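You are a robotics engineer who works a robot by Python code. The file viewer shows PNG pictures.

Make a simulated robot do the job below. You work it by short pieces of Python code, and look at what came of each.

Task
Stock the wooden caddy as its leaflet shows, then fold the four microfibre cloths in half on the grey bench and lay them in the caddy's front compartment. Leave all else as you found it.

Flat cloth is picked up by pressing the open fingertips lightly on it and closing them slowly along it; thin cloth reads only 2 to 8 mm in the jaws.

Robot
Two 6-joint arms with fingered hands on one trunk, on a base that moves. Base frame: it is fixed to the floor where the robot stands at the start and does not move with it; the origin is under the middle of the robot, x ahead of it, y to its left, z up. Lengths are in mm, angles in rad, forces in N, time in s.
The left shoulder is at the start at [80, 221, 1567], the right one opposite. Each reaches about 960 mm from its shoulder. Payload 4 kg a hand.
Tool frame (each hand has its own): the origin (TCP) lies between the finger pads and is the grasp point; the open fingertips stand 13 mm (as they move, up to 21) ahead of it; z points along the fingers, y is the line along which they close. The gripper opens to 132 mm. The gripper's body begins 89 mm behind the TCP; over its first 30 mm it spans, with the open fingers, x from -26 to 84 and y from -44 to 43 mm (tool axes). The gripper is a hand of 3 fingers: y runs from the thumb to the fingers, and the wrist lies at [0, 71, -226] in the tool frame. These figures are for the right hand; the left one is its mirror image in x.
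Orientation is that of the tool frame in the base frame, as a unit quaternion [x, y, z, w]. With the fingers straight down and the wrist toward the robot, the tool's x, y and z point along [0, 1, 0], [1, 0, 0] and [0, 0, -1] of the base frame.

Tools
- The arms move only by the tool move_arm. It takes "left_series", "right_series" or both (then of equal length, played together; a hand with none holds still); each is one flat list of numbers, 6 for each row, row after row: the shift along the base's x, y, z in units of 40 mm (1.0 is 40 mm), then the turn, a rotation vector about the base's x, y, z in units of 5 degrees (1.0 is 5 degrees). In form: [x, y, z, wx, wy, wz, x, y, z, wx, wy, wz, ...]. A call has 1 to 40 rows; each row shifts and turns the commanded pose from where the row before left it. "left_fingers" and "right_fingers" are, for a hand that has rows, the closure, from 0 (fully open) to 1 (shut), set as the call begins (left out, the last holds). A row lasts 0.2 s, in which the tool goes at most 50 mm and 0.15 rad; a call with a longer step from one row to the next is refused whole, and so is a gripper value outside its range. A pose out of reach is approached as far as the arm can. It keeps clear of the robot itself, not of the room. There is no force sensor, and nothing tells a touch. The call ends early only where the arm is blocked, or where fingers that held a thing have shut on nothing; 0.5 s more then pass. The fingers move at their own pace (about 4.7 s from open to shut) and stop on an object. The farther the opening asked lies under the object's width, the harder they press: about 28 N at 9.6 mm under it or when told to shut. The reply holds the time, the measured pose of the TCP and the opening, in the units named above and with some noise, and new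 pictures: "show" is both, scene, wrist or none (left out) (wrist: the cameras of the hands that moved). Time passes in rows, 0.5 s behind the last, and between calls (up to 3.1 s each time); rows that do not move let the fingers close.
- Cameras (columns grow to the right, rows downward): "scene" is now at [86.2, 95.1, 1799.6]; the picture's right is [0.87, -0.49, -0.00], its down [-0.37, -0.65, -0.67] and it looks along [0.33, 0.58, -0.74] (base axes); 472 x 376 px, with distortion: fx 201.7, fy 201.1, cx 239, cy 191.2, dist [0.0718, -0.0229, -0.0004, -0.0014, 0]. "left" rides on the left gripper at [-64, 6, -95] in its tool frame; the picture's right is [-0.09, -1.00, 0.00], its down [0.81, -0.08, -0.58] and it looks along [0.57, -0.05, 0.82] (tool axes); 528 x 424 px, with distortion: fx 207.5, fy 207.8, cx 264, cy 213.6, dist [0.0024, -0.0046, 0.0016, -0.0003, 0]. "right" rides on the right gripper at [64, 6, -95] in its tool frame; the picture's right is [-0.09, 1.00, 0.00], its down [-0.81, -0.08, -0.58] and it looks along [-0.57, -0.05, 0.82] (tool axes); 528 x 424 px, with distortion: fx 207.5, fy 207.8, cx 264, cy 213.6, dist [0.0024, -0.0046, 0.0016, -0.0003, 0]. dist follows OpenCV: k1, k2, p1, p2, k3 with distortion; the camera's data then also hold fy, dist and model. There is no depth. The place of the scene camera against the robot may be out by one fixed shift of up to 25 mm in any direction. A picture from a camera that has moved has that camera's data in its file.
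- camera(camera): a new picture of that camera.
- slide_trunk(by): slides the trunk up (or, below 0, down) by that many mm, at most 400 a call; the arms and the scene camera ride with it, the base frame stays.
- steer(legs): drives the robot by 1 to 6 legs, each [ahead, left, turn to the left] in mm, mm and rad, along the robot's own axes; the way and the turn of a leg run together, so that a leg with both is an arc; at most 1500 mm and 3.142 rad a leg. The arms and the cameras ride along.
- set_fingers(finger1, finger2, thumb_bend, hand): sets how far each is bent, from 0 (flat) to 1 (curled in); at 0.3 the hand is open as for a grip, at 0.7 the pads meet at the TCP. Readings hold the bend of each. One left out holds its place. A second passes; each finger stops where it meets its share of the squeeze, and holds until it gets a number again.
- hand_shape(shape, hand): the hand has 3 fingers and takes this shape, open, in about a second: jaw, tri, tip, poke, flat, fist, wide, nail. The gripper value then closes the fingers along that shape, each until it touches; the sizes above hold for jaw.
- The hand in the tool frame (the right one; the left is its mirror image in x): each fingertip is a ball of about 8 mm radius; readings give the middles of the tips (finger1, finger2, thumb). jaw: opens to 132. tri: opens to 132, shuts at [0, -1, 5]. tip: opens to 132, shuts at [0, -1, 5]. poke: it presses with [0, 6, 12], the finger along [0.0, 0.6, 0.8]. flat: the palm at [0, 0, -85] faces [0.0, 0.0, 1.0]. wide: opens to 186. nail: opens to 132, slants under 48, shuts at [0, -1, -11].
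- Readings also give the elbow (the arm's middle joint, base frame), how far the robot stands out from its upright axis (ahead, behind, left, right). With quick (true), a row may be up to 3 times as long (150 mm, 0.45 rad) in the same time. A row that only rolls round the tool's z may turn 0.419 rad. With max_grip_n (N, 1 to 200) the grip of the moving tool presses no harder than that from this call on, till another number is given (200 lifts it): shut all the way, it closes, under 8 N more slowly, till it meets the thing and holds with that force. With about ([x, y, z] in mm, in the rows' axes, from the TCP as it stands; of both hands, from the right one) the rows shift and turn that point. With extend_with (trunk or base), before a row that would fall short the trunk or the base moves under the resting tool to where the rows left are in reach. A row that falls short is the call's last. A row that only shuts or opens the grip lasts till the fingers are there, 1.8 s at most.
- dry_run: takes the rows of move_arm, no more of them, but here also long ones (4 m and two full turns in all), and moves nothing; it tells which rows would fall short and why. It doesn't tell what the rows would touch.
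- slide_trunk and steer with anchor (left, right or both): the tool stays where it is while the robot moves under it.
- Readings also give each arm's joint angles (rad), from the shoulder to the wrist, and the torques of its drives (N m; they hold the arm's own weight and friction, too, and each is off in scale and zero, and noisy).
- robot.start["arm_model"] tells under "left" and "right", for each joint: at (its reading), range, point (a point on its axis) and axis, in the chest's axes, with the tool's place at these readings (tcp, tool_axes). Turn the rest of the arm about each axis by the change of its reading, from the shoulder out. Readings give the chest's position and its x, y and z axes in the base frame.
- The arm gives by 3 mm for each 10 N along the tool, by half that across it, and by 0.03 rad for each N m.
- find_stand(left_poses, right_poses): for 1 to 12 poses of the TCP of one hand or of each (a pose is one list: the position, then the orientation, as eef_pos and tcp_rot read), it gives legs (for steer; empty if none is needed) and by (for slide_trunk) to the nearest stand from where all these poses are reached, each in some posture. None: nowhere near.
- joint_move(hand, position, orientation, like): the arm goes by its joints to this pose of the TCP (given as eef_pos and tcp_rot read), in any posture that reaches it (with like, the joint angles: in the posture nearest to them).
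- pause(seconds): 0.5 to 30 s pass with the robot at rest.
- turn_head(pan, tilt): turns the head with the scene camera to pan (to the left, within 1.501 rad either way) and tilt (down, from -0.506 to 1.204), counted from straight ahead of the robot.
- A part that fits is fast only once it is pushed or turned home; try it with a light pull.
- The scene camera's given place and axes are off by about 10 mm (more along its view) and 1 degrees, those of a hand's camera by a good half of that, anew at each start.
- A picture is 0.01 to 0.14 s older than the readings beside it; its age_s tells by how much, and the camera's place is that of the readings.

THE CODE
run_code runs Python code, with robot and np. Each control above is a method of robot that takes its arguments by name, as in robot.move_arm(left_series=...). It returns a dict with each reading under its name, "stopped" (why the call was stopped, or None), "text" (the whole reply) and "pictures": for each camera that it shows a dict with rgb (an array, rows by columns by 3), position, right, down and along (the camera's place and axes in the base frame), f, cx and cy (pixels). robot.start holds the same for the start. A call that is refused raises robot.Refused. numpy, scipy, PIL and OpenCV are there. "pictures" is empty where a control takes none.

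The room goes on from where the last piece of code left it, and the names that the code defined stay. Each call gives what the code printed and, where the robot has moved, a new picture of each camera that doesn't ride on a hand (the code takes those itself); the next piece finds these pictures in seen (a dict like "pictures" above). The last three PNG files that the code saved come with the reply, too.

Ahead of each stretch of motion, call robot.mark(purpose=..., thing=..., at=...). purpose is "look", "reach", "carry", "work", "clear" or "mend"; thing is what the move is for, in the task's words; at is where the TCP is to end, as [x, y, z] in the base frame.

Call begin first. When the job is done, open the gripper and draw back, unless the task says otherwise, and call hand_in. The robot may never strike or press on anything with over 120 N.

Request:
begin()

```text
The code runs in /workdir/runs/start0.
clock: 0.0
left_eef_pos: [214.7, 624.5, 973.5]
left_tcp_rot: [0.707, 0.707, -0.001, 0.0]
left_finger_gap: 131.8
left_shape: jaw
left_bend: [0.3, 0.3, 0.3]
left_fingertips: [[-12.6, 73.6, 5.5], [11.8, 74.2, 4.9], [0.0, -75.2, 4.7]]
left_joint angles: [1.103, 0.185, 0.0, 1.482, -0.661, -1.941, -1.264]
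left_joint torques: [0.28, 10.45, -0.56, 7.24, -0.4, -0.28, -0.35]
left_elbow: [128.0, 316.0, 1206.0]
right_eef_pos: [567.0, 8.6, 975.8]
right_tcp_rot: [0.708, 0.706, -0.002, -0.001]
right_finger_gap: 131.8
right_shape: jaw
right_bend: [0.3, 0.3, 0.3]
right_fingertips: [[11.8, 73.6, 5.3], [-12.6, 74.1, 5.3], [-0.3, -74.6, 3.9]]
right_joint angles: [-0.389, 0.709, 0.0, 0.665, 0.274, -2.019, 0.428]
right_joint torques: [-1.53, 26.63, 0.51, 3.17, 0.36, -0.39, -0.09]
right_elbow: [332.0, -117.0, 1307.0]
trunk travel left (down, up): [-820.0, 20.0]
robot x, y, heading: [-2.0, 1.0, -0.004]
stands out: [700.0, 290.0, 670.0, 310.0]
chest position: [3.6, 2.5, 1567.3]
chest axes: [[1.0, 0.0, -0.0023], [0.0, 1.0, -0.0016], [0.0023, 0.0016, 1.0]]
head pan, tilt: [1.058, 0.834]
at 0 s; pictures: scene
```

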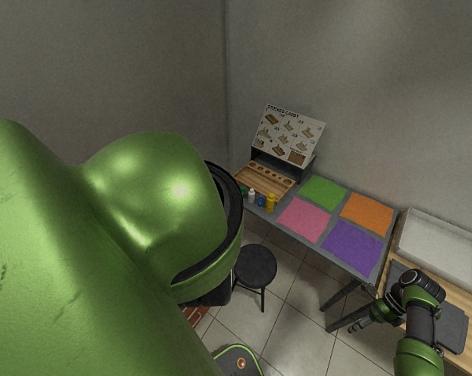

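```python
from PIL import Image
import cv2, json
print(robot.start.keys())
for k,v in robot.start.items():
    if k not in('pictures','text'): print(k,v)
p=robot.start['pictures']['scene']
print({k:v for k,v in p.items() if k!='rgb'})
def up(p,name,box=None,s=3):
    im=Image.fromarray(p['rgb'] if isinstance(p,dict) else p)
    if box: im=im.crop(box)
    im=im.resize((int(im.width*s),int(im.height*s)),Image.BICUBIC); im.save(name)
up(p,'a.png',(220,80,472,340),4)
r=robot.camera(camera='left'); up(r['pictures']['left'],'l.png',s=2)
r=robot.camera(camera='right'); up(r['pictures']['right'],'r.png',s=2)
print(r['text'])
```

```text
dict_keys(['stopped', 'text', 'clock', 'left_eef_pos', 'left_tcp_rot', 'left_finger_gap', 'left_shape', 'left_bend', 'left_fingertips', 'left_joint angles', 'left_joint torques', 'left_elbow', 'right_eef_pos', 'right_tcp_rot', 'right_finger_gap', 'right_shape', 'right_bend', 'right_fingertips', 'right_joint angles', 'right_joint torques', 'right_elbow', 'trunk travel left (down, up)', 'robot x, y, heading', 'stands out', 'chest position', 'chest axes', 'head pan, tilt', 'pictures', 'arm_model'])
stopped None
clock 0.0
left_eef_pos [214.7, 624.5, 973.5]
left_tcp_rot [0.707, 0.707, -0.001, 0.0]
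left_finger_gap 131.8
left_shape jaw
left_bend [0.3, 0.3, 0.3]
left_fingertips [[-12.6, 73.6, 5.5], [11.8, 74.2, 4.9], [0.0, -75.2, 4.7]]
left_joint angles [1.103, 0.185, 0.0, 1.482, -0.661, -1.941, -1.264]
left_joint torques [0.28, 10.45, -0.56, 7.24, -0.4, -0.28, -0.35]
left_elbow [128.0, 316.0, 1206.0]
right_eef_pos [567.0, 8.6, 975.8]
right_tcp_rot [0.708, 0.706, -0.002, -0.001]
right_finger_gap 131.8
right_shape jaw
right_bend [0.3, 0.3, 0.3]
right_fingertips [[11.8, 73.6, 5.3], [-12.6, 74.1, 5.3], [-0.3, -74.6, 3.9]]
right_joint angles [-0.389, 0.709, 0.0, 0.665, 0.274, -2.019, 0.428]
right_joint torques [-1.53, 26.63, 0.51, 3.17, 0.36, -0.39, -0.09]
right_elbow [332.0, -117.0, 1307.0]
trunk travel left (down, up) [-820.0, 20.0]
robot x, y, heading [-2.0, 1.0, -0.004]
stands out [700.0, 290.0, 670.0, 310.0]
chest position [3.6, 2.5, 1567.3]
chest axes [[1.0, 0.0, -0.0023], [0.0, 1.0, -0.0016], [0.0023, 0.0016, 1.0]]
head pan, tilt [1.058, 0.834]
arm_model {'left': {'at': [1.1034, 0.18518, 0.0, 1.48126, -0.66218, -1.94046, -1.26292], 'range': [[-1.8675, 1.8675], [-1.15192, 2.16421], [0.0, 0.0], [0.03491, 2.56563], [-2.86234, 2.86234], [-2.00713, 2.00713], [-3.00197, 3.00197]], 'point': [[76.1, 218.2, 104.3], [76.4, 218.4, 0.7], [86.0, 237.0, -109.9], [125.1, 313.9, -360.7], [175.9, 414.4, -387.7], [280.2, 621.0, -364.9], [235.4, 621.1, -418.7]], 'axis': [[-0.0023, -0.0016, 1.0], [0.8927, -0.4506, 0.0013], [0.0, 0.0, 0.0], [0.8927, -0.4506, 0.0013], [-0.4483, -0.8885, -0.0979], [0.7319, -0.302, -0.6108], [0.6404, -0.0012, 0.768]], 'slides': [False, False, False, False, False, False, False], 'tcp': [210.2, 621.4, -590.8], 'tool_axes': [[-0.0001, 1.0, 0.0016], [1.0, 0.0001, 0.0031], [0.0031, 0.0016, -1.0]]}, 'right': {'at': [-0.38938, 0.70791, 0.0, 0.66514, 0.27454, -2.01847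, 0.42691], 'range': [[-1.8675, 1.8675], [-1.15192, 2.16421], [0.0, 0.0], [0.03491, 2.56563], [-2.86234, 2.86234], [-2.00713, 2.00713], [-3.00197, 3.00197]], 'point': [[76.1, -223.5, 103.6], [76.4, -223.3, 0.0], [144.3, -195.4, -85.3], [329.2, -119.4, -259.5], [421.7, -81.4, -318.0], [632.8, 5.2, -363.0], [587.9, 5.3, -416.7]], 'axis': [[0.0023, 0.0016, -1.0], [0.3796, -0.9251, -0.0006], [0.0, 0.0, 0.0], [0.3796, -0.9251, -0.0006], [0.9076, 0.3725, -0.1938], [0.3167, -0.9103, -0.2665], [-0.6414, 0.0014, -0.7672]], 'slides': [False, False, False, False, False, False, False], 'tcp': [562.5, 5.5, -588.8], 'tool_axes': [[0.001, 1.0, 0.001], [1.0, -0.001, 0.0018], [0.0018, 0.001, -1.0]]}}
{'position': array([  86.2,   95.1, 1799.6]), 'right': array([ 0.8712, -0.491 , -0.0012]), 'down': array([-0.3655, -0.6467, -0.6694]), 'along': array([ 0.3279,  0.5836, -0.7429]), 'f': 201.7, 'cx': 239.0, 'cy': 191.2, 'fy': 201.1, 'dist': array([ 0.0718, -0.0229, -0.0004, -0.0014,  0.    ]), 'model': 'radial', 'age_s': 0.04}
taken
at 0 s; pictures: a.png, l.png, r.png
```

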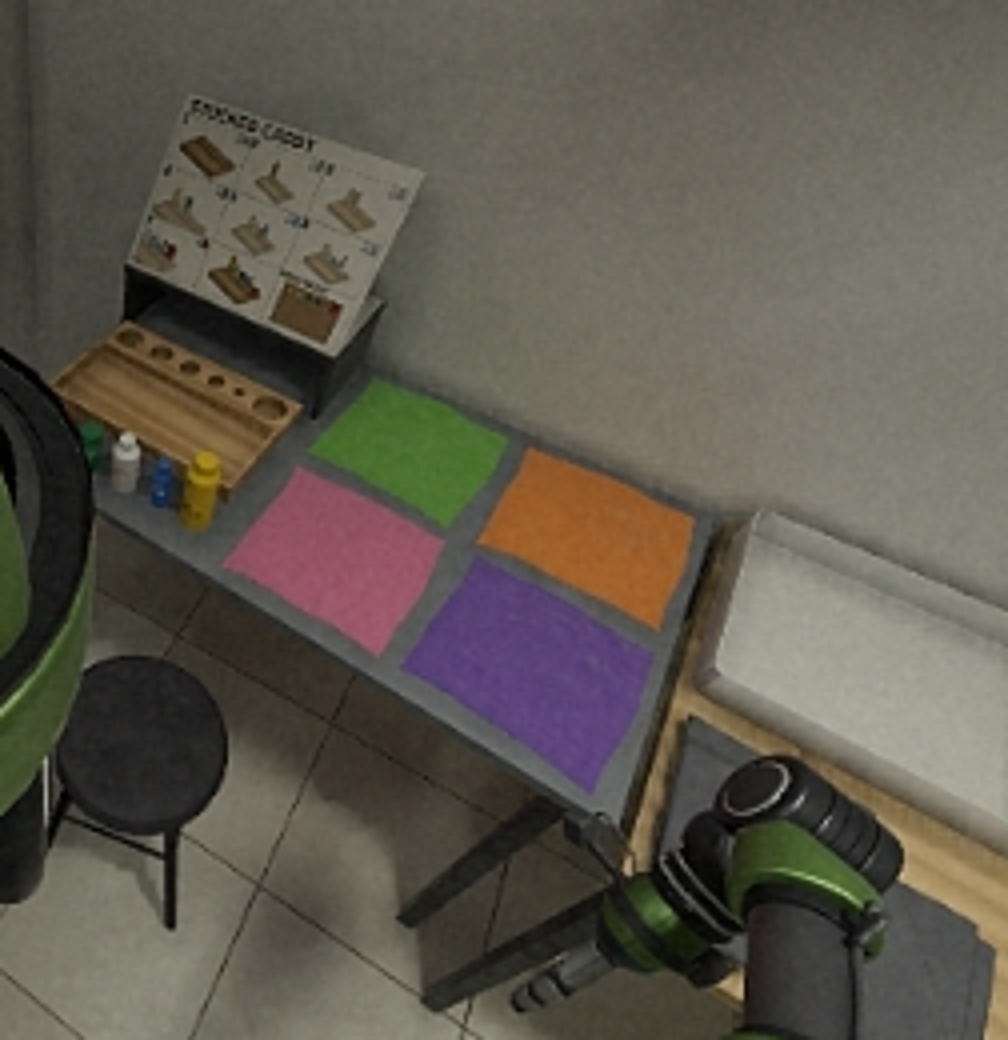

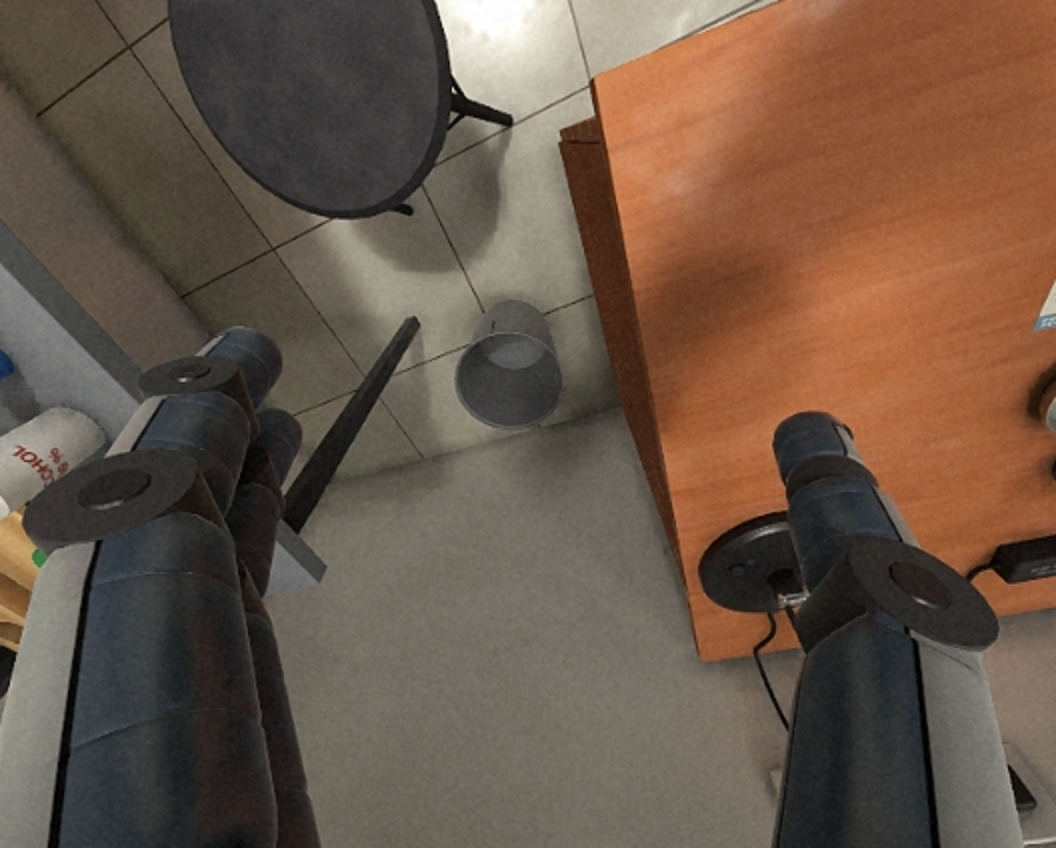

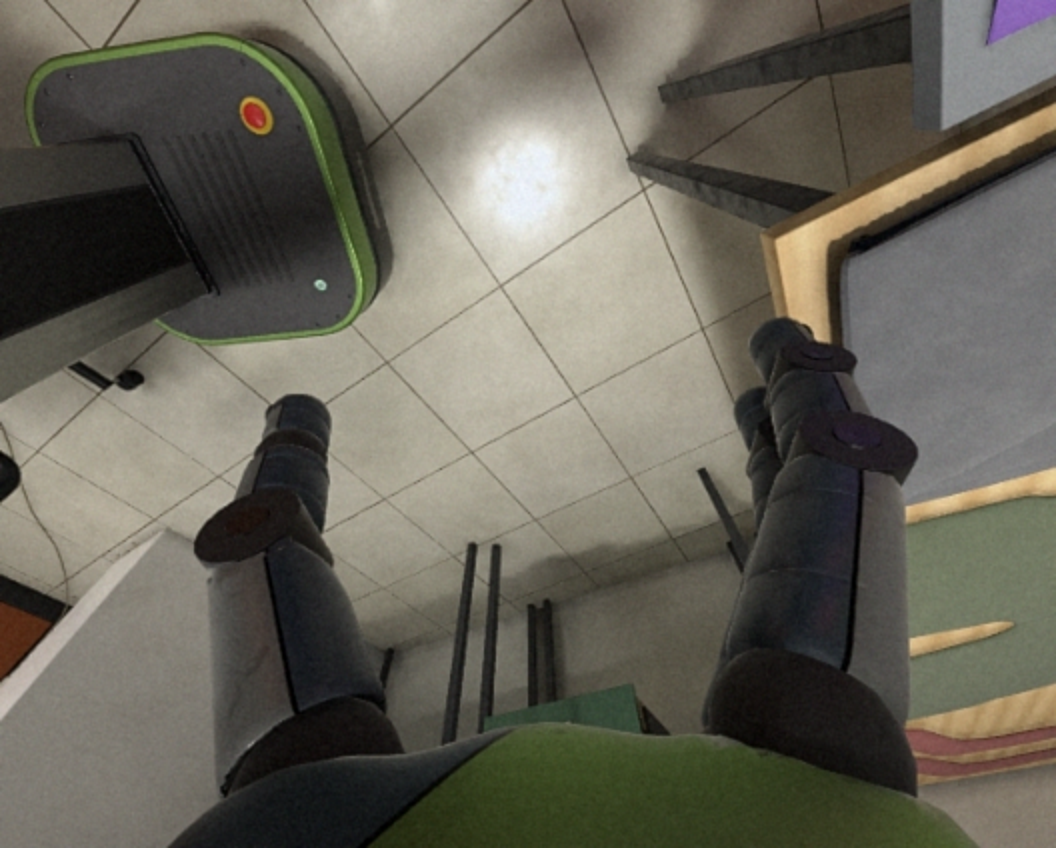

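```python
from scipy.spatial.transform import Rotation as Rot
np.set_printoptions(precision=1,suppress=True,linewidth=160)
def K(p): return np.array([[p['f'],0,p['cx']],[0,p.get('fy',p['f']),p['cy']],[0,0,1.]])
def Rm(p): return np.array([p['right'],p['down'],p['along']]).T
def ray(p,u,v):
    n=cv2.undistortPointsIter(np.array([[[u,v]]],float),K(p),np.array(p['dist'],float),None,None,(3,100,1e-9))[0,0]
    d=Rm(p)@np.array([n[0],n[1],1.]); return d/np.linalg.norm(d)
def hit(p,u,v,z):
    d=ray(p,u,v); o=np.array(p['position']); return o+d*(z-o[2])/d[2]
def proj(p,X):
    X=np.atleast_2d(np.array(X,float)); c=(X-p['position'])@Rm(p)
    return cv2.projectPoints(c.reshape(-1,1,3),np.zeros(3),np.zeros(3),K(p),np.array(p['dist'],float))[0].reshape(-1,2)
def tri(obs):
    A=np.zeros((3,3));b=np.zeros(3)
    for p,u,v in obs:
        d=ray(p,u,v);M=np.eye(3)-np.outer(d,d);A+=M;b+=M@p['position']
    X=np.linalg.solve(A,b)
    res=[np.linalg.norm(np.cross(X-p['position'],ray(p,u,v))) for p,u,v in obs]
    return X,np.array(res)
S0=robot.start['pictures']['scene']
R0=robot.camera(camera='right')['pictures']['right'];L0=robot.camera(camera='left')['pictures']['left']
print(tri([(S0,368,278),(R0,494,22)]))
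print(tri([(S0,220+404/4,80+921/4),(R0,330,47)]))
print(tri([(S0,220+427/4,80+1005/4),(R0,314,81)]))
z=tri([(S0,368,278),(R0,494,22)])[0][2]
for n,(u,v) in dict(benchFR=(620,830),benchBR=(718,520),benchF=(95,510),pinkFL=(224,568),pinkFR=(380,655),pinkBR=(445,542),pinkBL=(300,467),gBL=(374,378),oBR=(695,518),caddyFR=(225,500),caddyBR=(300,420),caddyFL=(52,395)).items():
    print(n,hit(S0,220+u/4,80+v/4,z))
for n,(u,v) in dict(stool=(140,742),).items():
    for zz in (450,550,650): print(n,hit(S0,220+u/4,80+v/4,zz))
print('stool',tri([(S0,220+140/4,80+742/4),(L0,155,15)]))
print('leg',hit(S0,220+170/4,80+926/4,0), hit(L0,255,61,0),hit(L0,205,105,0))
print('bin',hit(L0,257,165,0),'bench leg',hit(L0,207,160,0))
for zz in (700,750,800):
    print('desk',hit(L0,296,40,zz),hit(L0,350,330,zz),hit(L0,390,0,zz))
```

```text
(array([762.7,  95.1, 838.3]), array([8.2, 8.2]))
(array([ 872.5,  122.3, -120.5]), array([1.1, 1.1]))
(array([ 803.6,   -0.4, -108.5]), array([1.5, 1.5]))
benchFR [749.7  61.9 838.3]
benchBR [1241.3  269.8  838.3]
benchF [470.7 721.8 838.3]
pinkFL [576.9 544.4 838.3]
pinkFR [671.7 340.4 838.3]
pinkBR [877.6 427.4 838.3]
pinkBL [791.4 637.9 838.3]
gBL [1032.   733.3  838.3]
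oBR [1216.9  287.4  838.3]
caddyFR [650.9 641.9 838.3]
caddyBR [857.6 717.2 838.3]
caddyFL [531.1 969.8 838.3]
stool [445.  515.9 450. ]
stool [418.4 484.7 550. ]
stool [391.8 453.5 650. ]
stool (array([429.7, 493.9, 526.5]), array([5., 5.]))
leg [424.9 330.9   0. ] [258.1 539.1   0. ] [476.2 723.6   0. ]
bin [217. 991.   0.] bench leg [484.  987.3   0. ]
desk [179.1 524.4 700. ] [-155.6 1293.   700. ] [ 67.6 473.7 700. ]
desk [184.8 529.3 750. ] [-104.5 1193.5  750. ] [ 88.3 485.5 750. ]
desk [190.4 534.2 800. ] [ -53.4 1093.9  800. ] [109.1 497.2 800. ]
at 0 s; pictures: none, as the robot has not moved
```

```python
robot.mark(purpose='look',thing='grey bench and the way to it')
r=robot.turn_head(pan=0.45,tilt=0.95)
def avg(cam,n=6):
    ps=[robot.camera(camera=cam)['pictures'][cam] for i in range(n)]
    p=dict(ps[-1]); p['rgb']=np.mean([q['rgb'].astype(float) for q in ps],0).round().astype(np.uint8)
    for k in('position','right','down','along'): p[k]=np.mean([q[k] for q in ps],0)
    return p
S1=avg('scene'); up(S1,'a.png',s=3)
print(r['text'])
```

```text
clock: 1.4
left_eef_pos: [214.6, 624.6, 973.4]
left_tcp_rot: [0.707, 0.707, -0.002, 0.001]
left_finger_gap: 131.8
left_shape: jaw
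left_bend: [0.3, 0.3, 0.3]
left_fingertips: [[-12.6, 73.6, 5.5], [11.8, 74.2, 4.9], [0.0, -75.2, 4.7]]
left_joint angles: [1.103, 0.187, 0.0, 1.48, -0.663, -1.941, -1.264]
left_joint torques: [0.04, 10.73, -0.73, 7.24, -0.44, -0.33, -0.32]
left_elbow: [128.0, 316.0, 1206.0]
right_eef_pos: [566.5, 8.6, 975.8]
right_tcp_rot: [0.708, 0.706, -0.002, 0.0]
right_finger_gap: 131.8
right_shape: jaw
right_bend: [0.3, 0.3, 0.3]
right_fingertips: [[11.8, 73.6, 5.3], [-12.6, 74.1, 5.3], [-0.3, -74.6, 3.9]]
right_joint angles: [-0.389, 0.707, 0.0, 0.665, 0.274, -2.019, 0.428]
right_joint torques: [-0.45, 27.4, -0.22, 2.41, 0.26, -0.33, -0.06]
right_elbow: [332.0, -117.0, 1307.0]
trunk travel left (down, up): [-820.0, 20.0]
robot x, y, heading: [-2.0, 1.0, -0.004]
stands out: [700.0, 290.0, 680.0, 310.0]
chest position: [3.6, 2.5, 1567.3]
chest axes: [[1.0, 0.0, -0.0023], [0.0, 1.0, -0.0016], [0.0023, 0.0016, 1.0]]
head pan, tilt: [0.45, 0.949]
at 1 s; pictures: scene, a.png
```

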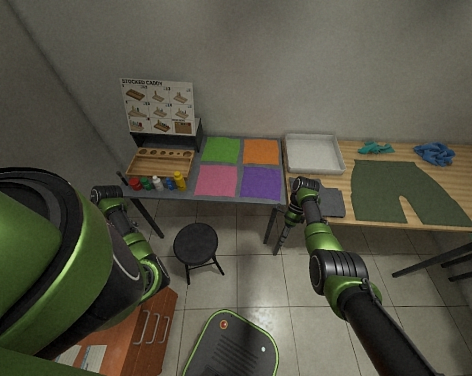

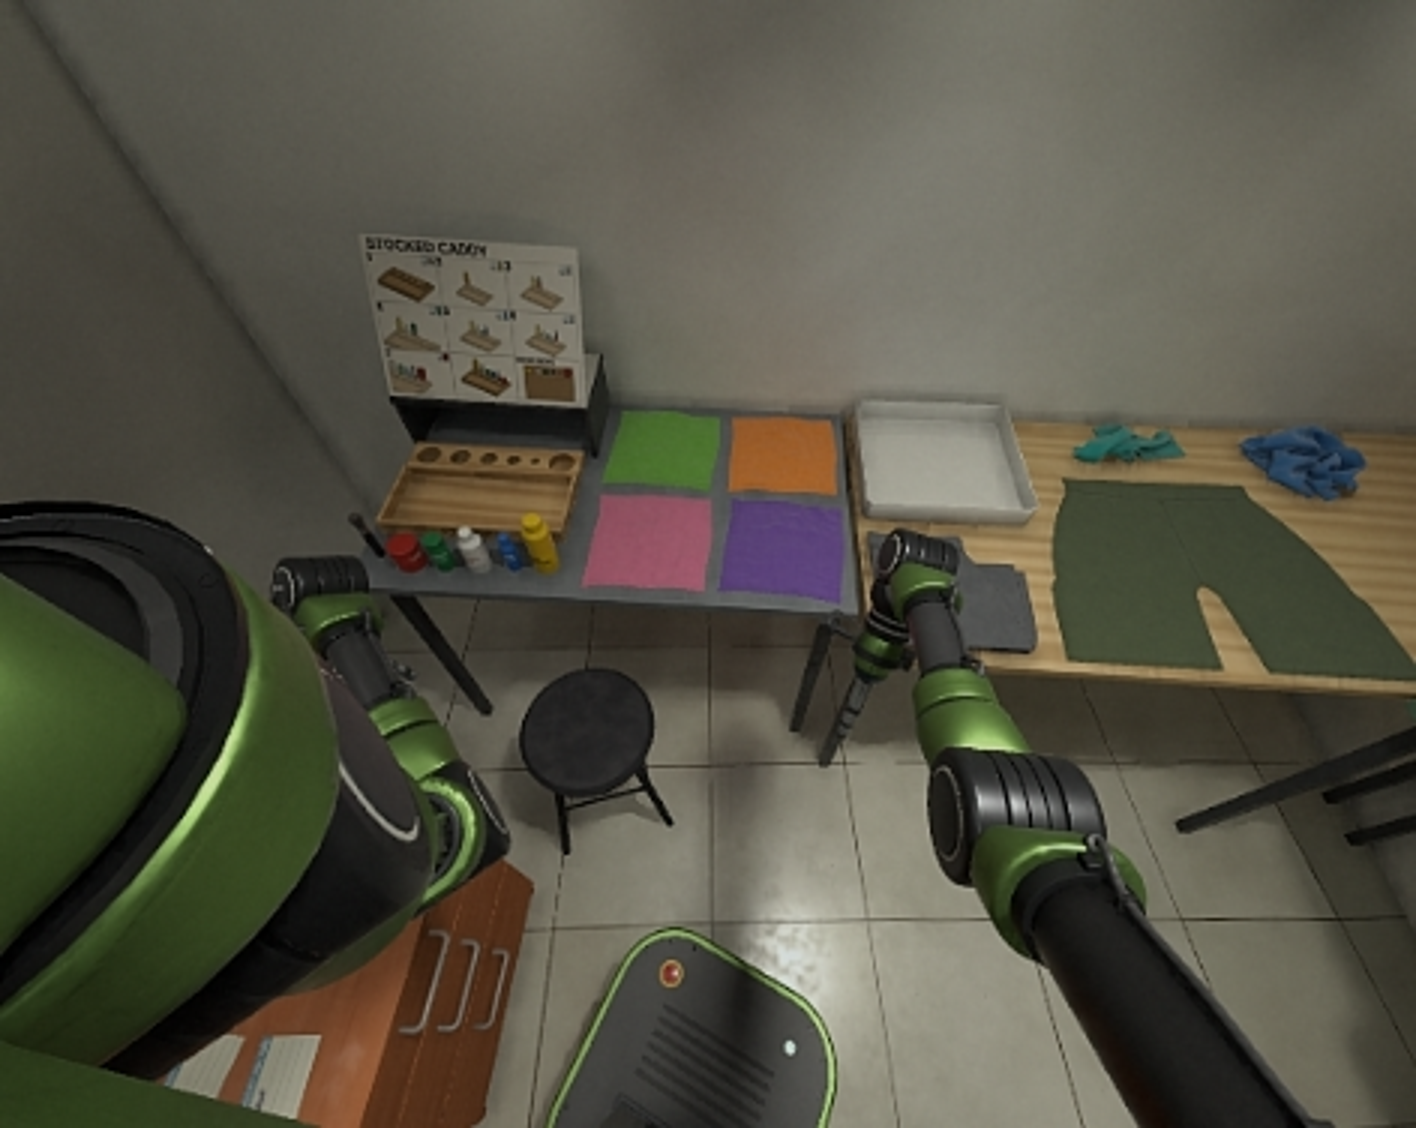

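```python
up(S1,'a.png',(105,70,215,205),9)
H=lambda u,v,z,p=S1,s=3: hit(p,(u+.5)/s-.5,(v+.5)/s-.5,z)
print('tile',H(713,923,0),H(1180,918,0),H(711,765,0),H(553,930,0),H(868,920,0))
d=H(1180,918,0)-H(553,930,0); print(np.arctan2(d[0],-d[1]))
d=H(849,763,0)-H(868,920,0); print(np.arctan2(d[1],d[0]))
for n,uv in dict(sl1=(567,853),sl2=(671,824),bl=(487,713),br=(795,731),wl=(824,766),desk=(530,925)).items(): print(n,H(*uv,0))
for uv in [(675,928),(800,990),(836,1070),(625,960),(553,1110)]: print('base',H(*uv,250),H(*uv,300))
for z in (800,850,900):
    a=H(858,613,z);b=H(375,588,z);c=H(843,415,z);print(z,a,b,c,np.arctan2((a-b)[0],-(a-b)[1]))
print('stool',tri([(S1,587/3,731/3),(L0,155,15)]))
print('desk',tri([(S1,503/3,861/3),(L0,296,40)]))
print('purple',tri([(S1,841/3,601/3),(R0,494,22)]))
print('white',tri([(S1,480/3,565/3),(L0,40,215)]))
print('benchFR',tri([(S1,858/3,613/3),(R0,471,64)]))
```

```text
tile [281.5 134.7   0. ] [ 815.5 -908.9    0. ] [634.7 314.7   0. ] [ 96.5 491.    0. ] [ 460.  -215.7    0. ]
0.47448150147527146
0.43745298173200753
sl1 [257.2 560.6   0. ]
sl2 [440.9 342.9   0. ]
bl [ 483.1 1008.1    0. ]
br [838.9 129.9   0. ]
wl [777.3  14.7   0. ]
desk [ 81.  549.5   0. ]
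base [215.1 192.4 250. ] [212.1 187.6 300. ]
base [232.4 -90.2 250. ] [228.7 -85.9 300. ]
base [ 147.5 -196.6  250. ] [ 146.6 -188.7  300. ]
base [119.9 260.3 250. ] [119.9 253.3 300. ]
base [-133.9  260.9  250. ] [-125.6  253.8  300. ]
800 [788.   69.4 800. ] [436.1 931.1 800. ] [1318.1  283.   800. ] 0.3877460284034731
850 [754.2  68.1 850. ] [420.1 886.2 850. ] [1257.5  270.9  850. ] 0.387746028403473
900 [720.4  66.9 900. ] [404.1 841.3 900. ] [1196.9  258.8  900. ] 0.38774602840347305
stool (array([428.3, 497.4, 544.2]), array([0.4, 0.4]))
desk (array([156.9, 507.7, 521. ]), array([2.2, 2.2]))
purple (array([793.2,  97.2, 807.6]), array([7.3, 7.3]))
white (array([570.3, 792. , 789.1]), array([1., 1.]))
benchFR (array([736.7,  63.1, 871. ]), array([2.9, 2.9]))
at 1 s; pictures: a.png
```

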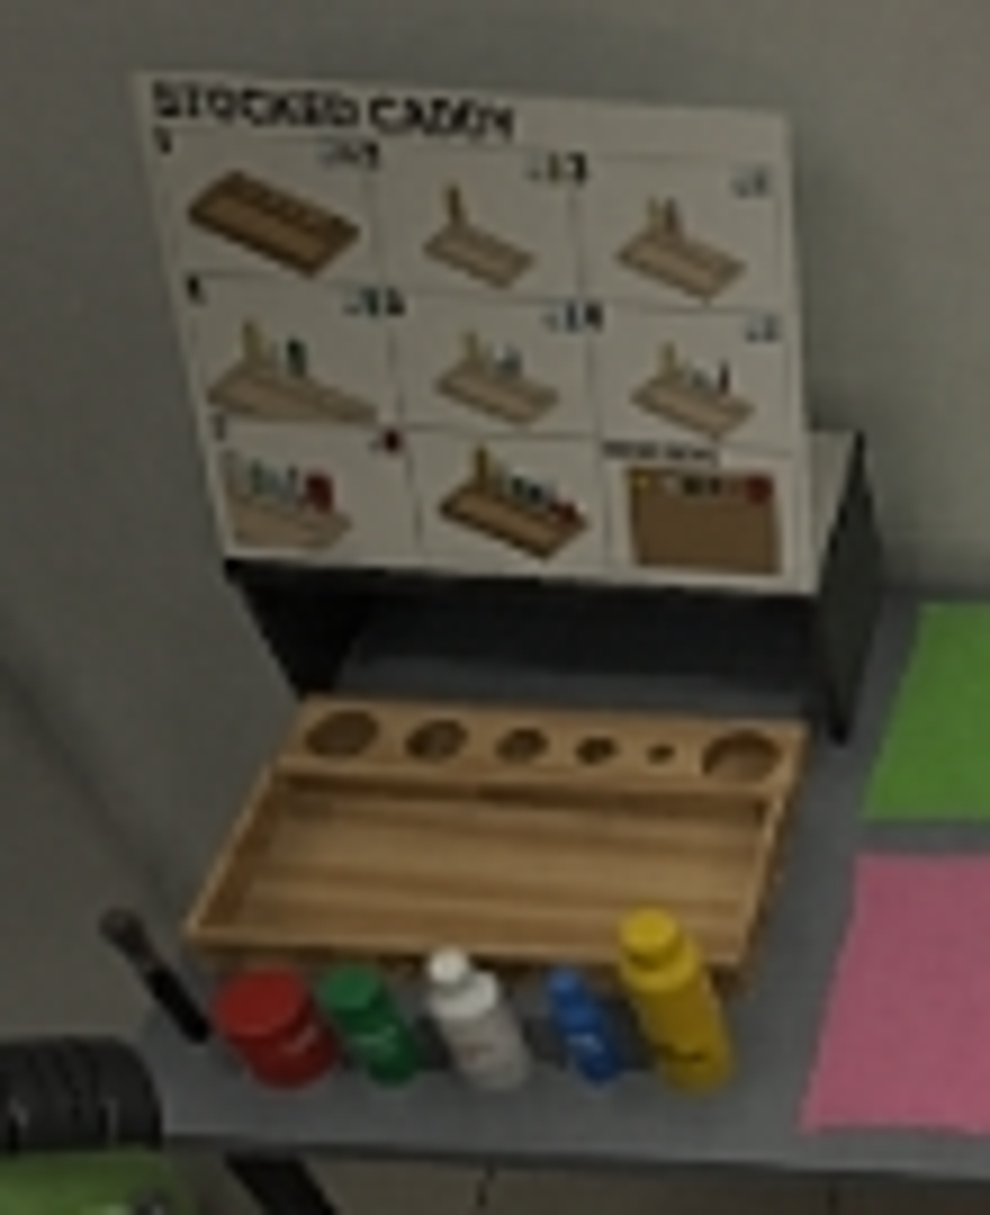

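```python
from scipy.optimize import least_squares
AM=robot.start['arm_model']
JI=[0,1,3,4,5,6]
def fk(hand,q,full=False):
    m=AM[hand]; R=np.eye(3); t=np.zeros(3); pts=[]
    for i in JI:
        ax=np.array(m['axis'][i]); ax=ax/np.linalg.norm(ax); p=np.array(m['point'][i])
        pts.append(R@p+t)
        Ri=Rot.from_rotvec(ax*(q[i]-m['at'][i])).as_matrix()
        t=R@(p-Ri@p)+t; R=R@Ri
    P=R@np.array(m['tcp'])+t; Q=R@np.array(m['tool_axes']).T
    return (P,Q,pts) if full else (P,Q)
for h in('left','right'):
    P,Q,pts=fk(h,r[h+'_joint angles'],True); print(P+r['chest position'],r[h+'_eef_pos'],np.array(pts))
    print([np.linalg.norm(pts[i+1]-pts[i]) for i in range(5)])
    for q in ([0,0,0,0,0,0,0],[0,1.57,0,0,0,0,0],[0,1.57,0,0.3,0,0,0]):
        P,Q,pts=fk(h,q,True); print(q,P,np.round(Q.T,2).tolist(),np.array(pts).tolist())
TH=0.41
def B2W(a,l,z,th=None):
    th=TH if th is None else th
    return np.array([a*np.cos(th)-l*np.sin(th),a*np.sin(th)+l*np.cos(th),z])
def W2B(X):
    X=np.array(X,float);c,s=np.cos(TH),np.sin(TH)
    return np.stack([X[...,0]*c+X[...,1]*s,-X[...,0]*s+X[...,1]*c,X[...,2]],-1)
for z in (780,):
  for n,uv,dz in [('hole1',(105+342/9,70+735/9),40),('hole6',(105+742/9,70+755/9),40),('cFL',(105+185/9,70+935/9),40),('cFR',(105+748/9,70+965/9),40),('cBR',(105+808/9,70+722/9),40),('cBL',(105+303/9,70+695/9),40),('brush',(105+200/9,70+1030/9),0),('yellow',(105+700/9,70+1070/9),0),('standR',(105+840/9,70+740/9),0),('pinkFL',(584/3,585/3),0),('pinkBR',(711/3,498/3),0),('orBR',(834/3,420/3),0),('orFL',(727/3,488/3),0),('purFR',(841/3,601/3),0),('grBL',(622/3,410/3),0)]:
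    print(n,W2B(hit(S1,*uv,z+dz)))
```

```text
[214.1 624.4 976.9] [214.6, 624.6, 973.4] [[  76.1  218.2  104.3]
 [  76.4  218.4    0.7]
 [ 125.4  314.5 -360.5]
 [ 176.3  415.  -387.4]
 [ 280.7  621.5 -364.5]
 [ 235.8  621.6 -418.3]]
[np.float64(103.6006274112276), np.float64(376.9640566420094), np.float64(115.80107944229191), np.float64(232.55513324801063), np.float64(70.01064204819149)]
[0, 0, 0, 0, 0, 0, 0] [ 169.5  219.8 -934.4] [[-0.0, 1.0, 0.0], [0.76, -0.0, 0.64], [0.64, 0.0, -0.76]] [[76.1, 218.2, 104.3], [76.39665647109507, 218.32608749366298, 0.6998740498734001], [115.15938988802372, 218.96389008081795, -374.26538261520466], [77.51071845974207, 219.11574261837495, -483.7754026156235], [78.09169524846288, 219.48222086050316, -716.3295213915957], [78.28437168465337, 219.5561659375248, -786.3398592562033]]
[0, 1.57, 0, 0, 0, 0, 0] [1011.6  218.1   93.1] [[0.0, 1.0, 0.0], [-0.64, -0.0, 0.77], [0.77, -0.0, 0.64]] [[76.1, 218.2, 104.3], [76.39665647109507, 218.32608749366298, 0.6998740498734001], [451.3932045082284, 218.2724740231588, 39.1639623119097], [560.8733095744356, 218.29992357966586, 1.428092887526475], [793.4281047283588, 218.27472547275266, 1.8238402465040622], [863.4385991903268, 218.23072847710222, 1.960695846106205]]
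[0, 1.57, 0, 0.3, 0, 0, 0] [970.7 217.8 256.2] [[0.0, 1.0, 0.0], [-0.84, -0.0, 0.54], [0.54, -0.0, 0.84]] [[76.1, 218.2, 104.3], [76.39665647109507, 218.32608749366298, 0.6998740498734001], [451.3932045082284, 218.2724740231588, 39.1639623119097], [567.1352539494793, 218.2440514147265, 35.46704693630494], [789.1863721115244, 218.1072156577032, 104.56966771845049], [856.0294872390024, 218.02961176191238, 125.38989676834547]]
[565.6   7.3 978. ] [566.5, 8.6, 975.8] [[  76.1 -223.5  103.6]
 [  76.4 -223.3   -0. ]
 [ 329.  -119.6 -259.7]
 [ 421.5  -81.6 -318.4]
 [ 632.6    4.9 -363.6]
 [ 587.6    4.9 -417.2]]
[np.float64(103.60062741122758), np.float64(376.88632238381905), np.float64(115.85551346396934), np.float64(232.56777506782836), np.float64(69.99792854077891)]
[0, 0, 0, 0, 0, 0, 0] [ 169.4 -221.9 -935.1] [[-0.0, 1.0, 0.0], [0.76, -0.0, 0.64], [0.64, 0.0, -0.76]] [[76.1, -223.5, 103.6], [76.4083779216223, -223.32599276494287, -2.2319204180276664e-05], [115.15226054168657, -222.7293569502017, -374.88914670830576], [77.3908843729798, -222.5493443236541, -484.4178920918795], [78.00088554707949, -222.2049165179242, -716.9846121273441], [78.15380091670136, -222.09665946358876, -786.9822899266819]]
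[0, 1.57, 0, 0, 0, 0, 0] [1011.6 -223.5   92.2] [[0.0, 1.0, 0.0], [-0.64, -0.0, 0.77], [0.77, -0.0, 0.64]] [[76.1, -223.5, 103.6], [76.4083779216223, -223.32599276494287, -2.2319204180276664e-05], [451.32871100549403, -223.3863629811181, 38.445266023005104], [560.827499030584, -223.31991788112984, 0.5967388906964288], [793.3948847822417, -223.34565959196175, 1.0215000046663079], [863.3927458099494, -223.3487667654021, 1.1186693990215417]]
[0, 1.57, 0, 0.3, 0, 0, 0] [ 970.7 -223.8  255.4] [[0.0, 1.0, 0.0], [-0.84, -0.0, 0.54], [0.54, -0.0, 0.84]] [[76.1, -223.5, 103.6], [76.4083779216223, -223.32599276494287, -2.2319204180276664e-05], [451.32871100549403, -223.3863629811181, 38.445266023005104], [567.1219203676601, -223.37412950702384, 34.64625089383067], [789.1764927111133, -223.50936269193727, 103.78031350663947], [856.0192865664982, -223.54542662694595, 124.55889885307482]]
hole1 [1114.9  674.8  820. ]
hole6 [1109.7  378.2  820. ]
cFL [917.7 718.9 820. ]
cFR [908.6 337.  820. ]
cBR [1147.2  335.1  820. ]
cBL [1155.7  716.2  820. ]
brush [867.1 709.  780. ]
yellow [847.4 366.5 780. ]
standR [1170.5  321.2  780. ]
pinkFL [805.  286.6 780. ]
pinkBR [1051.6   42.7  780. ]
orBR [1322.9 -249.8  780. ]
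orFL [1083.6    7.9  780. ]
purFR [ 787.3 -226.4  780. ]
grBL [1338.6  279.   780. ]
at 1 s; pictures: none, as the robot has not moved
```

```python
print(tri([(S1,671/3,973/3),(R0,128,57.5)]),tri([(S1,790/3,1047/3),(R0,160,142.5)]))
def ortho(p,z,a0,a1,l0,l1,res=2.,frame=B2W,grid=100):
    # rows: a from a1 (top) to a0; columns: l from l1 (left) to l0
    aa=np.arange(a1,a0,-res); ll=np.arange(l1,l0,-res)
    A,L=np.meshgrid(aa,ll,indexing='ij')
    X=np.moveaxis(frame(A,L,np.full_like(A,z)),0,-1).reshape(-1,3)
    c=(X-p['position'])@Rm(p); zz=np.maximum(c[:,2],1e-3); x=c[:,0]/zz;y=c[:,1]/zz
    k1,k2,p1,p2,k3=p['dist']; r2=x*x+y*y; f=1+k1*r2+k2*r2*r2
    u=p['f']*(x*f+2*p1*x*y+p2*(r2+2*x*x))+p['cx']; v=p.get('fy',p['f'])*(y*f+p1*(r2+2*y*y)+2*p2*x*y)+p['cy']
    bad=(c[:,2]<1)|(r2>3.0); u[bad]=-9;v[bad]=-9
    im=cv2.remap(p['rgb'],u.reshape(A.shape).astype(np.float32),v.reshape(A.shape).astype(np.float32),cv2.INTER_CUBIC)
    if grid:
        ov=im.copy()
        for a in np.arange(np.ceil(a0/grid)*grid,a1,grid):
            y=int(round((a1-a)/res)); cv2.line(ov,(0,y),(im.shape[1],y),(255,255,0),1)
        for l in np.arange(np.ceil(l0/grid)*grid,l1,grid):
            x=int(round((l1-l)/res)); cv2.line(ov,(x,0),(x,im.shape[0]),(255,255,0),1)
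        im=cv2.addWeighted(ov,.3,im,.7,0)
        for a in np.arange(np.ceil(a0/grid)*grid,a1,grid): cv2.putText(im,str(int(a)),(2,int((a1-a)/res)-2),0,.4,(0,255,255),1)
        for l in np.arange(np.ceil(l0/grid)*grid,l1,grid): cv2.putText(im,str(int(l)),(int((l1-l)/res)+2,12),0,.4,(0,255,255),1)
    return im
def sv(im,n): Image.fromarray(im).save(n)
Wf=lambda a,l,z:B2W(a,l,z,0)
sv(np.hstack([ortho(S1,220,-400,400,-400,400,1.5,Wf),ortho(R0,220,-400,400,-400,400,1.5,Wf)]),'a.png')
sv(np.hstack([ortho(S1,0,0,1200,-600,800,2),ortho(R0,0,0,1200,-600,800,2)]),'b.png')
sv(np.hstack([ortho(S1,780,600,1450,-450,850,1.5)]),'c.png')
```

```text
(array([141.2, 150.7, 245.6]), array([9.1, 9.1])) (array([ 142.2, -116.8,  250.7]), array([10.2, 10.2]))
at 1 s; pictures: a.png, b.png, c.png
```

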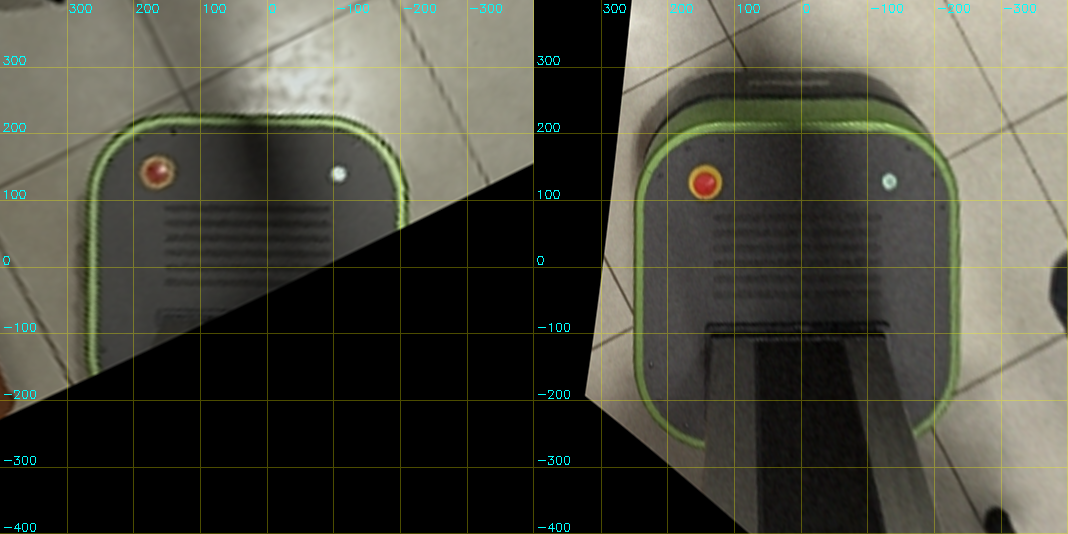

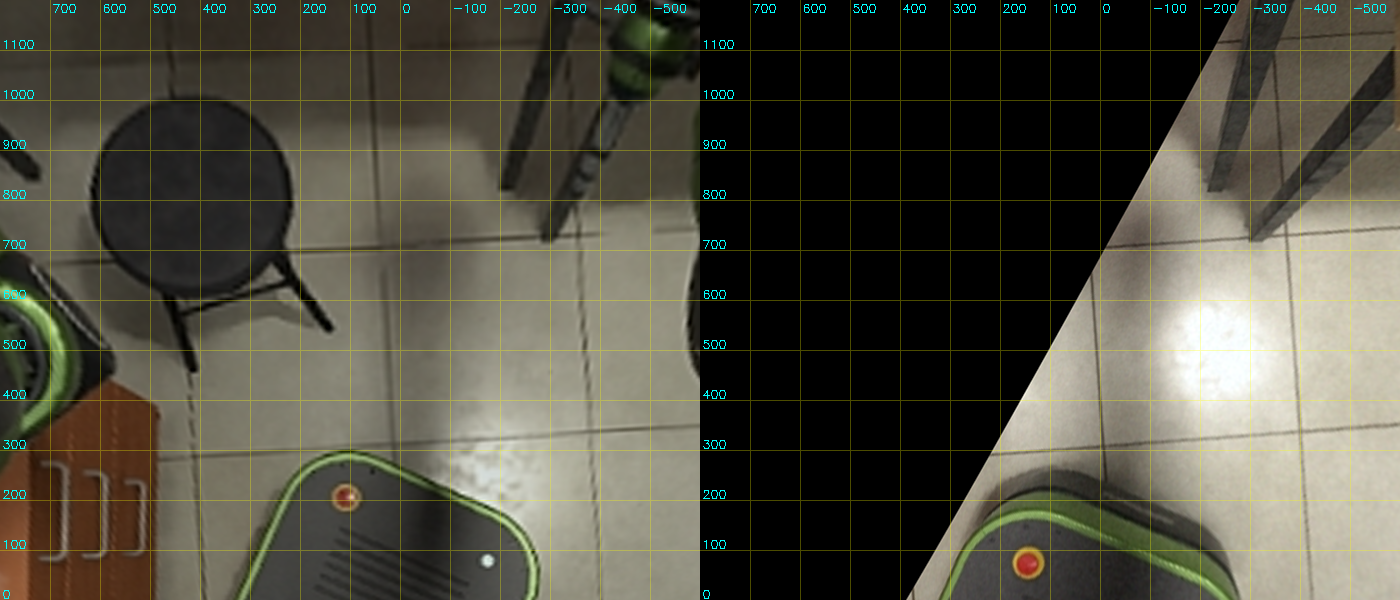

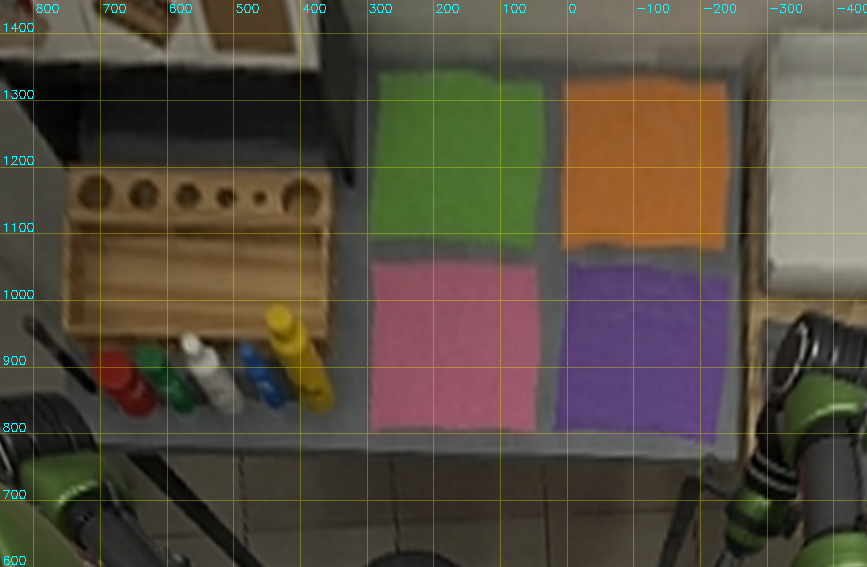

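```python
def Rz(t): return Rot.from_rotvec([0,0,t]).as_matrix()
def jac(hand,q):
    m=AM[hand]; R=np.eye(3); t=np.zeros(3); P=[];A=[]
    for i in JI:
        ax=np.array(m['axis'][i]); ax=ax/np.linalg.norm(ax); p=np.array(m['point'][i])
        P.append(R@p+t);A.append(R@ax)
        th=q[i]-m['at'][i]; Kx=np.array([[0,-ax[2],ax[1]],[ax[2],0,-ax[0]],[-ax[1],ax[0],0]])
        Ri=np.eye(3)+np.sin(th)*Kx+(1-np.cos(th))*Kx@Kx
        t=R@(p-Ri@p)+t; R=R@Ri
    T=R@np.array(m['tcp'])+t; Q=R@np.array(m['tool_axes']).T
    A=np.array(A);P=np.array(P)
    return T,Q,np.vstack([np.cross(A,T-P).T,200*A.T]),P
def ik(hand,T,Q,q0,it=60):
    q=np.array(q0,float); rg=np.array(AM[hand]['range'])
    for k in range(it):
        t,R,J,P=jac(hand,q)
        e=np.r_[T-t,200*Rot.from_matrix(Q@R.T).as_rotvec()]
        if np.linalg.norm(e)<.2: break
        dq=J.T@np.linalg.solve(J@J.T+np.eye(6)*100,e); s=np.abs(dq).max()
        if s>.4:dq*=.4/s
        q[JI]+=dq; q=np.clip(q,rg[:,0],rg[:,1])
    return q,np.linalg.norm(e)
def margin(hand,q):
    rg=np.array(AM[hand]['range']); return np.minimum(q-rg[:,0],rg[:,1]-q)[JI].min()
def iks(hand,T,Q):
    out=[]
    sg=1 if hand=='left' else -1
    j1=np.arctan2(T[1]-sg*221,T[0]-76)*sg
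    for j5,j6,j7 in [(0,-1,0),(0,-1,2),(0,-1,-2),(0,1,0),(0,1,2),(0,1,-2),(1.5,-1,-1.5),(-1.5,-1,1.5),(1.5,-1,1.5),(-1.5,-1,-1.5)]:
        q,e=ik(hand,T,Q,[j1,.8,0,1,j5,j6,j7],40)
        if e<1 and not any(np.abs(q-o).max()<.1 for o in out): out.append(q)
    return out
# tool orientation in the bench frame: top-down with y at bearing yaw, then leaned so that the fingers point toward bearing lb by angle lean
def ori(yaw,lean=0,lb=0):
    R=Rz(np.radians(yaw))@np.array([[0,1,0],[1,0,0],[0,0,-1.]]).T
    ax=np.array([np.sin(np.radians(lb)),-np.cos(np.radians(lb)),0])
    return Rot.from_rotvec(ax*np.radians(lean)).as_matrix()@R
def chk(hand,stand,P,Q):
    a,l,h,z=stand; R=Rz(h)
    return iks(hand,R.T@(np.array(P)-[a,l,z]),R.T@Q)
np.set_printoptions(precision=2)
st=(460,-160,-0.2,1200)
for name,P in [('h1',(1115,665,930)),('h3',(1115,540,880)),('yel',(847,356,920)),('brush',(867,700,900))]:
  for yaw,lean,lb in [(180,0,0),(-130,0,0),(-130,20,50),(180,30,45),(-90,40,30),(90,45,0),(90,70,0),(130,50,40),(130,80,40)]:
    print(name,yaw,lean,lb,[ (q[JI].round(2).tolist()) for q in chk('left',st,P,ori(yaw,lean,lb))])
```

```text
h1 180 0 0 []
h1 -130 0 0 []
h1 -130 20 50 []
h1 180 30 45 [[1.15, 1.01, 0.86, 0.75, -1.02, 1.93], [1.15, 1.01, 0.86, -2.39, 1.02, -1.21]]
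h1 -90 40 30 [[1.06, 0.87, 1.09, -0.39, -0.83, -2.11], [1.06, 0.87, 1.09, 2.75, 0.83, 1.04]]
h1 90 45 0 []
h1 90 70 0 []
h1 130 50 40 [[1.21, 0.98, 0.85, 0.95, -1.35, 0.94], [1.21, 0.98, 0.85, -2.2, 1.35, -2.2]]
h1 130 80 40 [[1.23, 0.74, 0.99, 1.33, -1.08, 0.37], [1.23, 0.74, 0.99, -1.82, 1.08, -2.77]]
h3 180 0 0 [[1.02, 1.05, 0.79, 0.5, -1.36, 2.34], [1.02, 1.05, 0.79, -2.64, 1.36, -0.81]]
h3 -130 0 0 []
h3 -130 20 50 [[0.92, 0.7, 1.35, -0.15, -1.02, -2.99]]
h3 180 30 45 [[1.03, 0.65, 1.4, 0.58, -1.08, 2.16], [1.03, 0.65, 1.4, -2.56, 1.08, -0.98]]
h3 -90 40 30 [[0.91, 0.56, 1.49, -0.51, -0.98, -2.01], [0.91, 0.56, 1.49, 2.63, 0.98, 1.13]]
h3 90 45 0 [[1.19, 1.03, 0.65, 1.0, -1.87, 0.51], [1.19, 1.03, 0.65, -2.14, 1.87, -2.63]]
h3 90 70 0 [[1.25, 0.89, 0.68, 1.3, -1.78, 0.17], [1.26, 0.89, 0.68, -1.84, 1.78, -2.97]]
h3 130 50 40 [[1.09, 0.61, 1.4, 0.86, -1.37, 1.15], [1.09, 0.6, 1.4, -2.28, 1.37, -1.99]]
h3 130 80 40 [[1.11, 0.4, 1.42, 1.23, -0.99, 0.51], [1.11, 0.4, 1.42, -1.91, 0.99, -2.63]]
yel 180 0 0 []
yel -130 0 0 []
yel -130 20 50 []
yel 180 30 45 [[1.3, 0.03, 2.52, 0.74, -1.6, 2.31], [1.3, 0.03, 2.52, -2.4, 1.6, -0.83]]
yel -90 40 30 []
yel 90 45 0 []
yel 90 70 0 []
yel 130 50 40 [[1.44, -0.03, 2.48, 1.09, -1.85, 1.36], [1.44, -0.02, 2.48, -2.06, 1.85, -1.78]]
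yel 130 80 40 [[1.54, -0.33, 2.39, 1.35, -1.44, 0.63], [1.55, -0.33, 2.39, -1.79, 1.44, -2.52]]
brush 180 0 0 [[1.45, 1.13, 0.69, 0.65, -1.57, 1.98], [1.45, 1.13, 0.69, -2.49, 1.57, -1.17]]
brush -130 0 0 [[1.39, 0.95, 1.05, 0.21, -1.34, 2.85]]
brush -130 20 50 [[1.43, 0.71, 1.41, 0.34, -1.13, 2.8], [1.43, 0.71, 1.41, -2.8, 1.13, -0.34]]
brush 180 30 45 [[1.53, 0.74, 1.3, 0.94, -1.39, 1.81], [1.53, 0.74, 1.3, -2.21, 1.39, -1.33]]
brush -90 40 30 [[1.46, 0.57, 1.53, 0.1, -0.93, -2.59]]
brush 90 45 0 []
brush 90 70 0 []
brush 130 50 40 [[1.59, 0.75, 1.21, 1.07, -1.72, 0.85], [1.59, 0.75, 1.21, -2.07, 1.72, -2.29]]
brush 130 80 40 [[1.64, 0.57, 1.21, 1.41, -1.48, 0.34], [1.65, 0.57, 1.21, -1.73, 1.48, -2.81]]
at 1 s; pictures: none, as the robot has not moved
```

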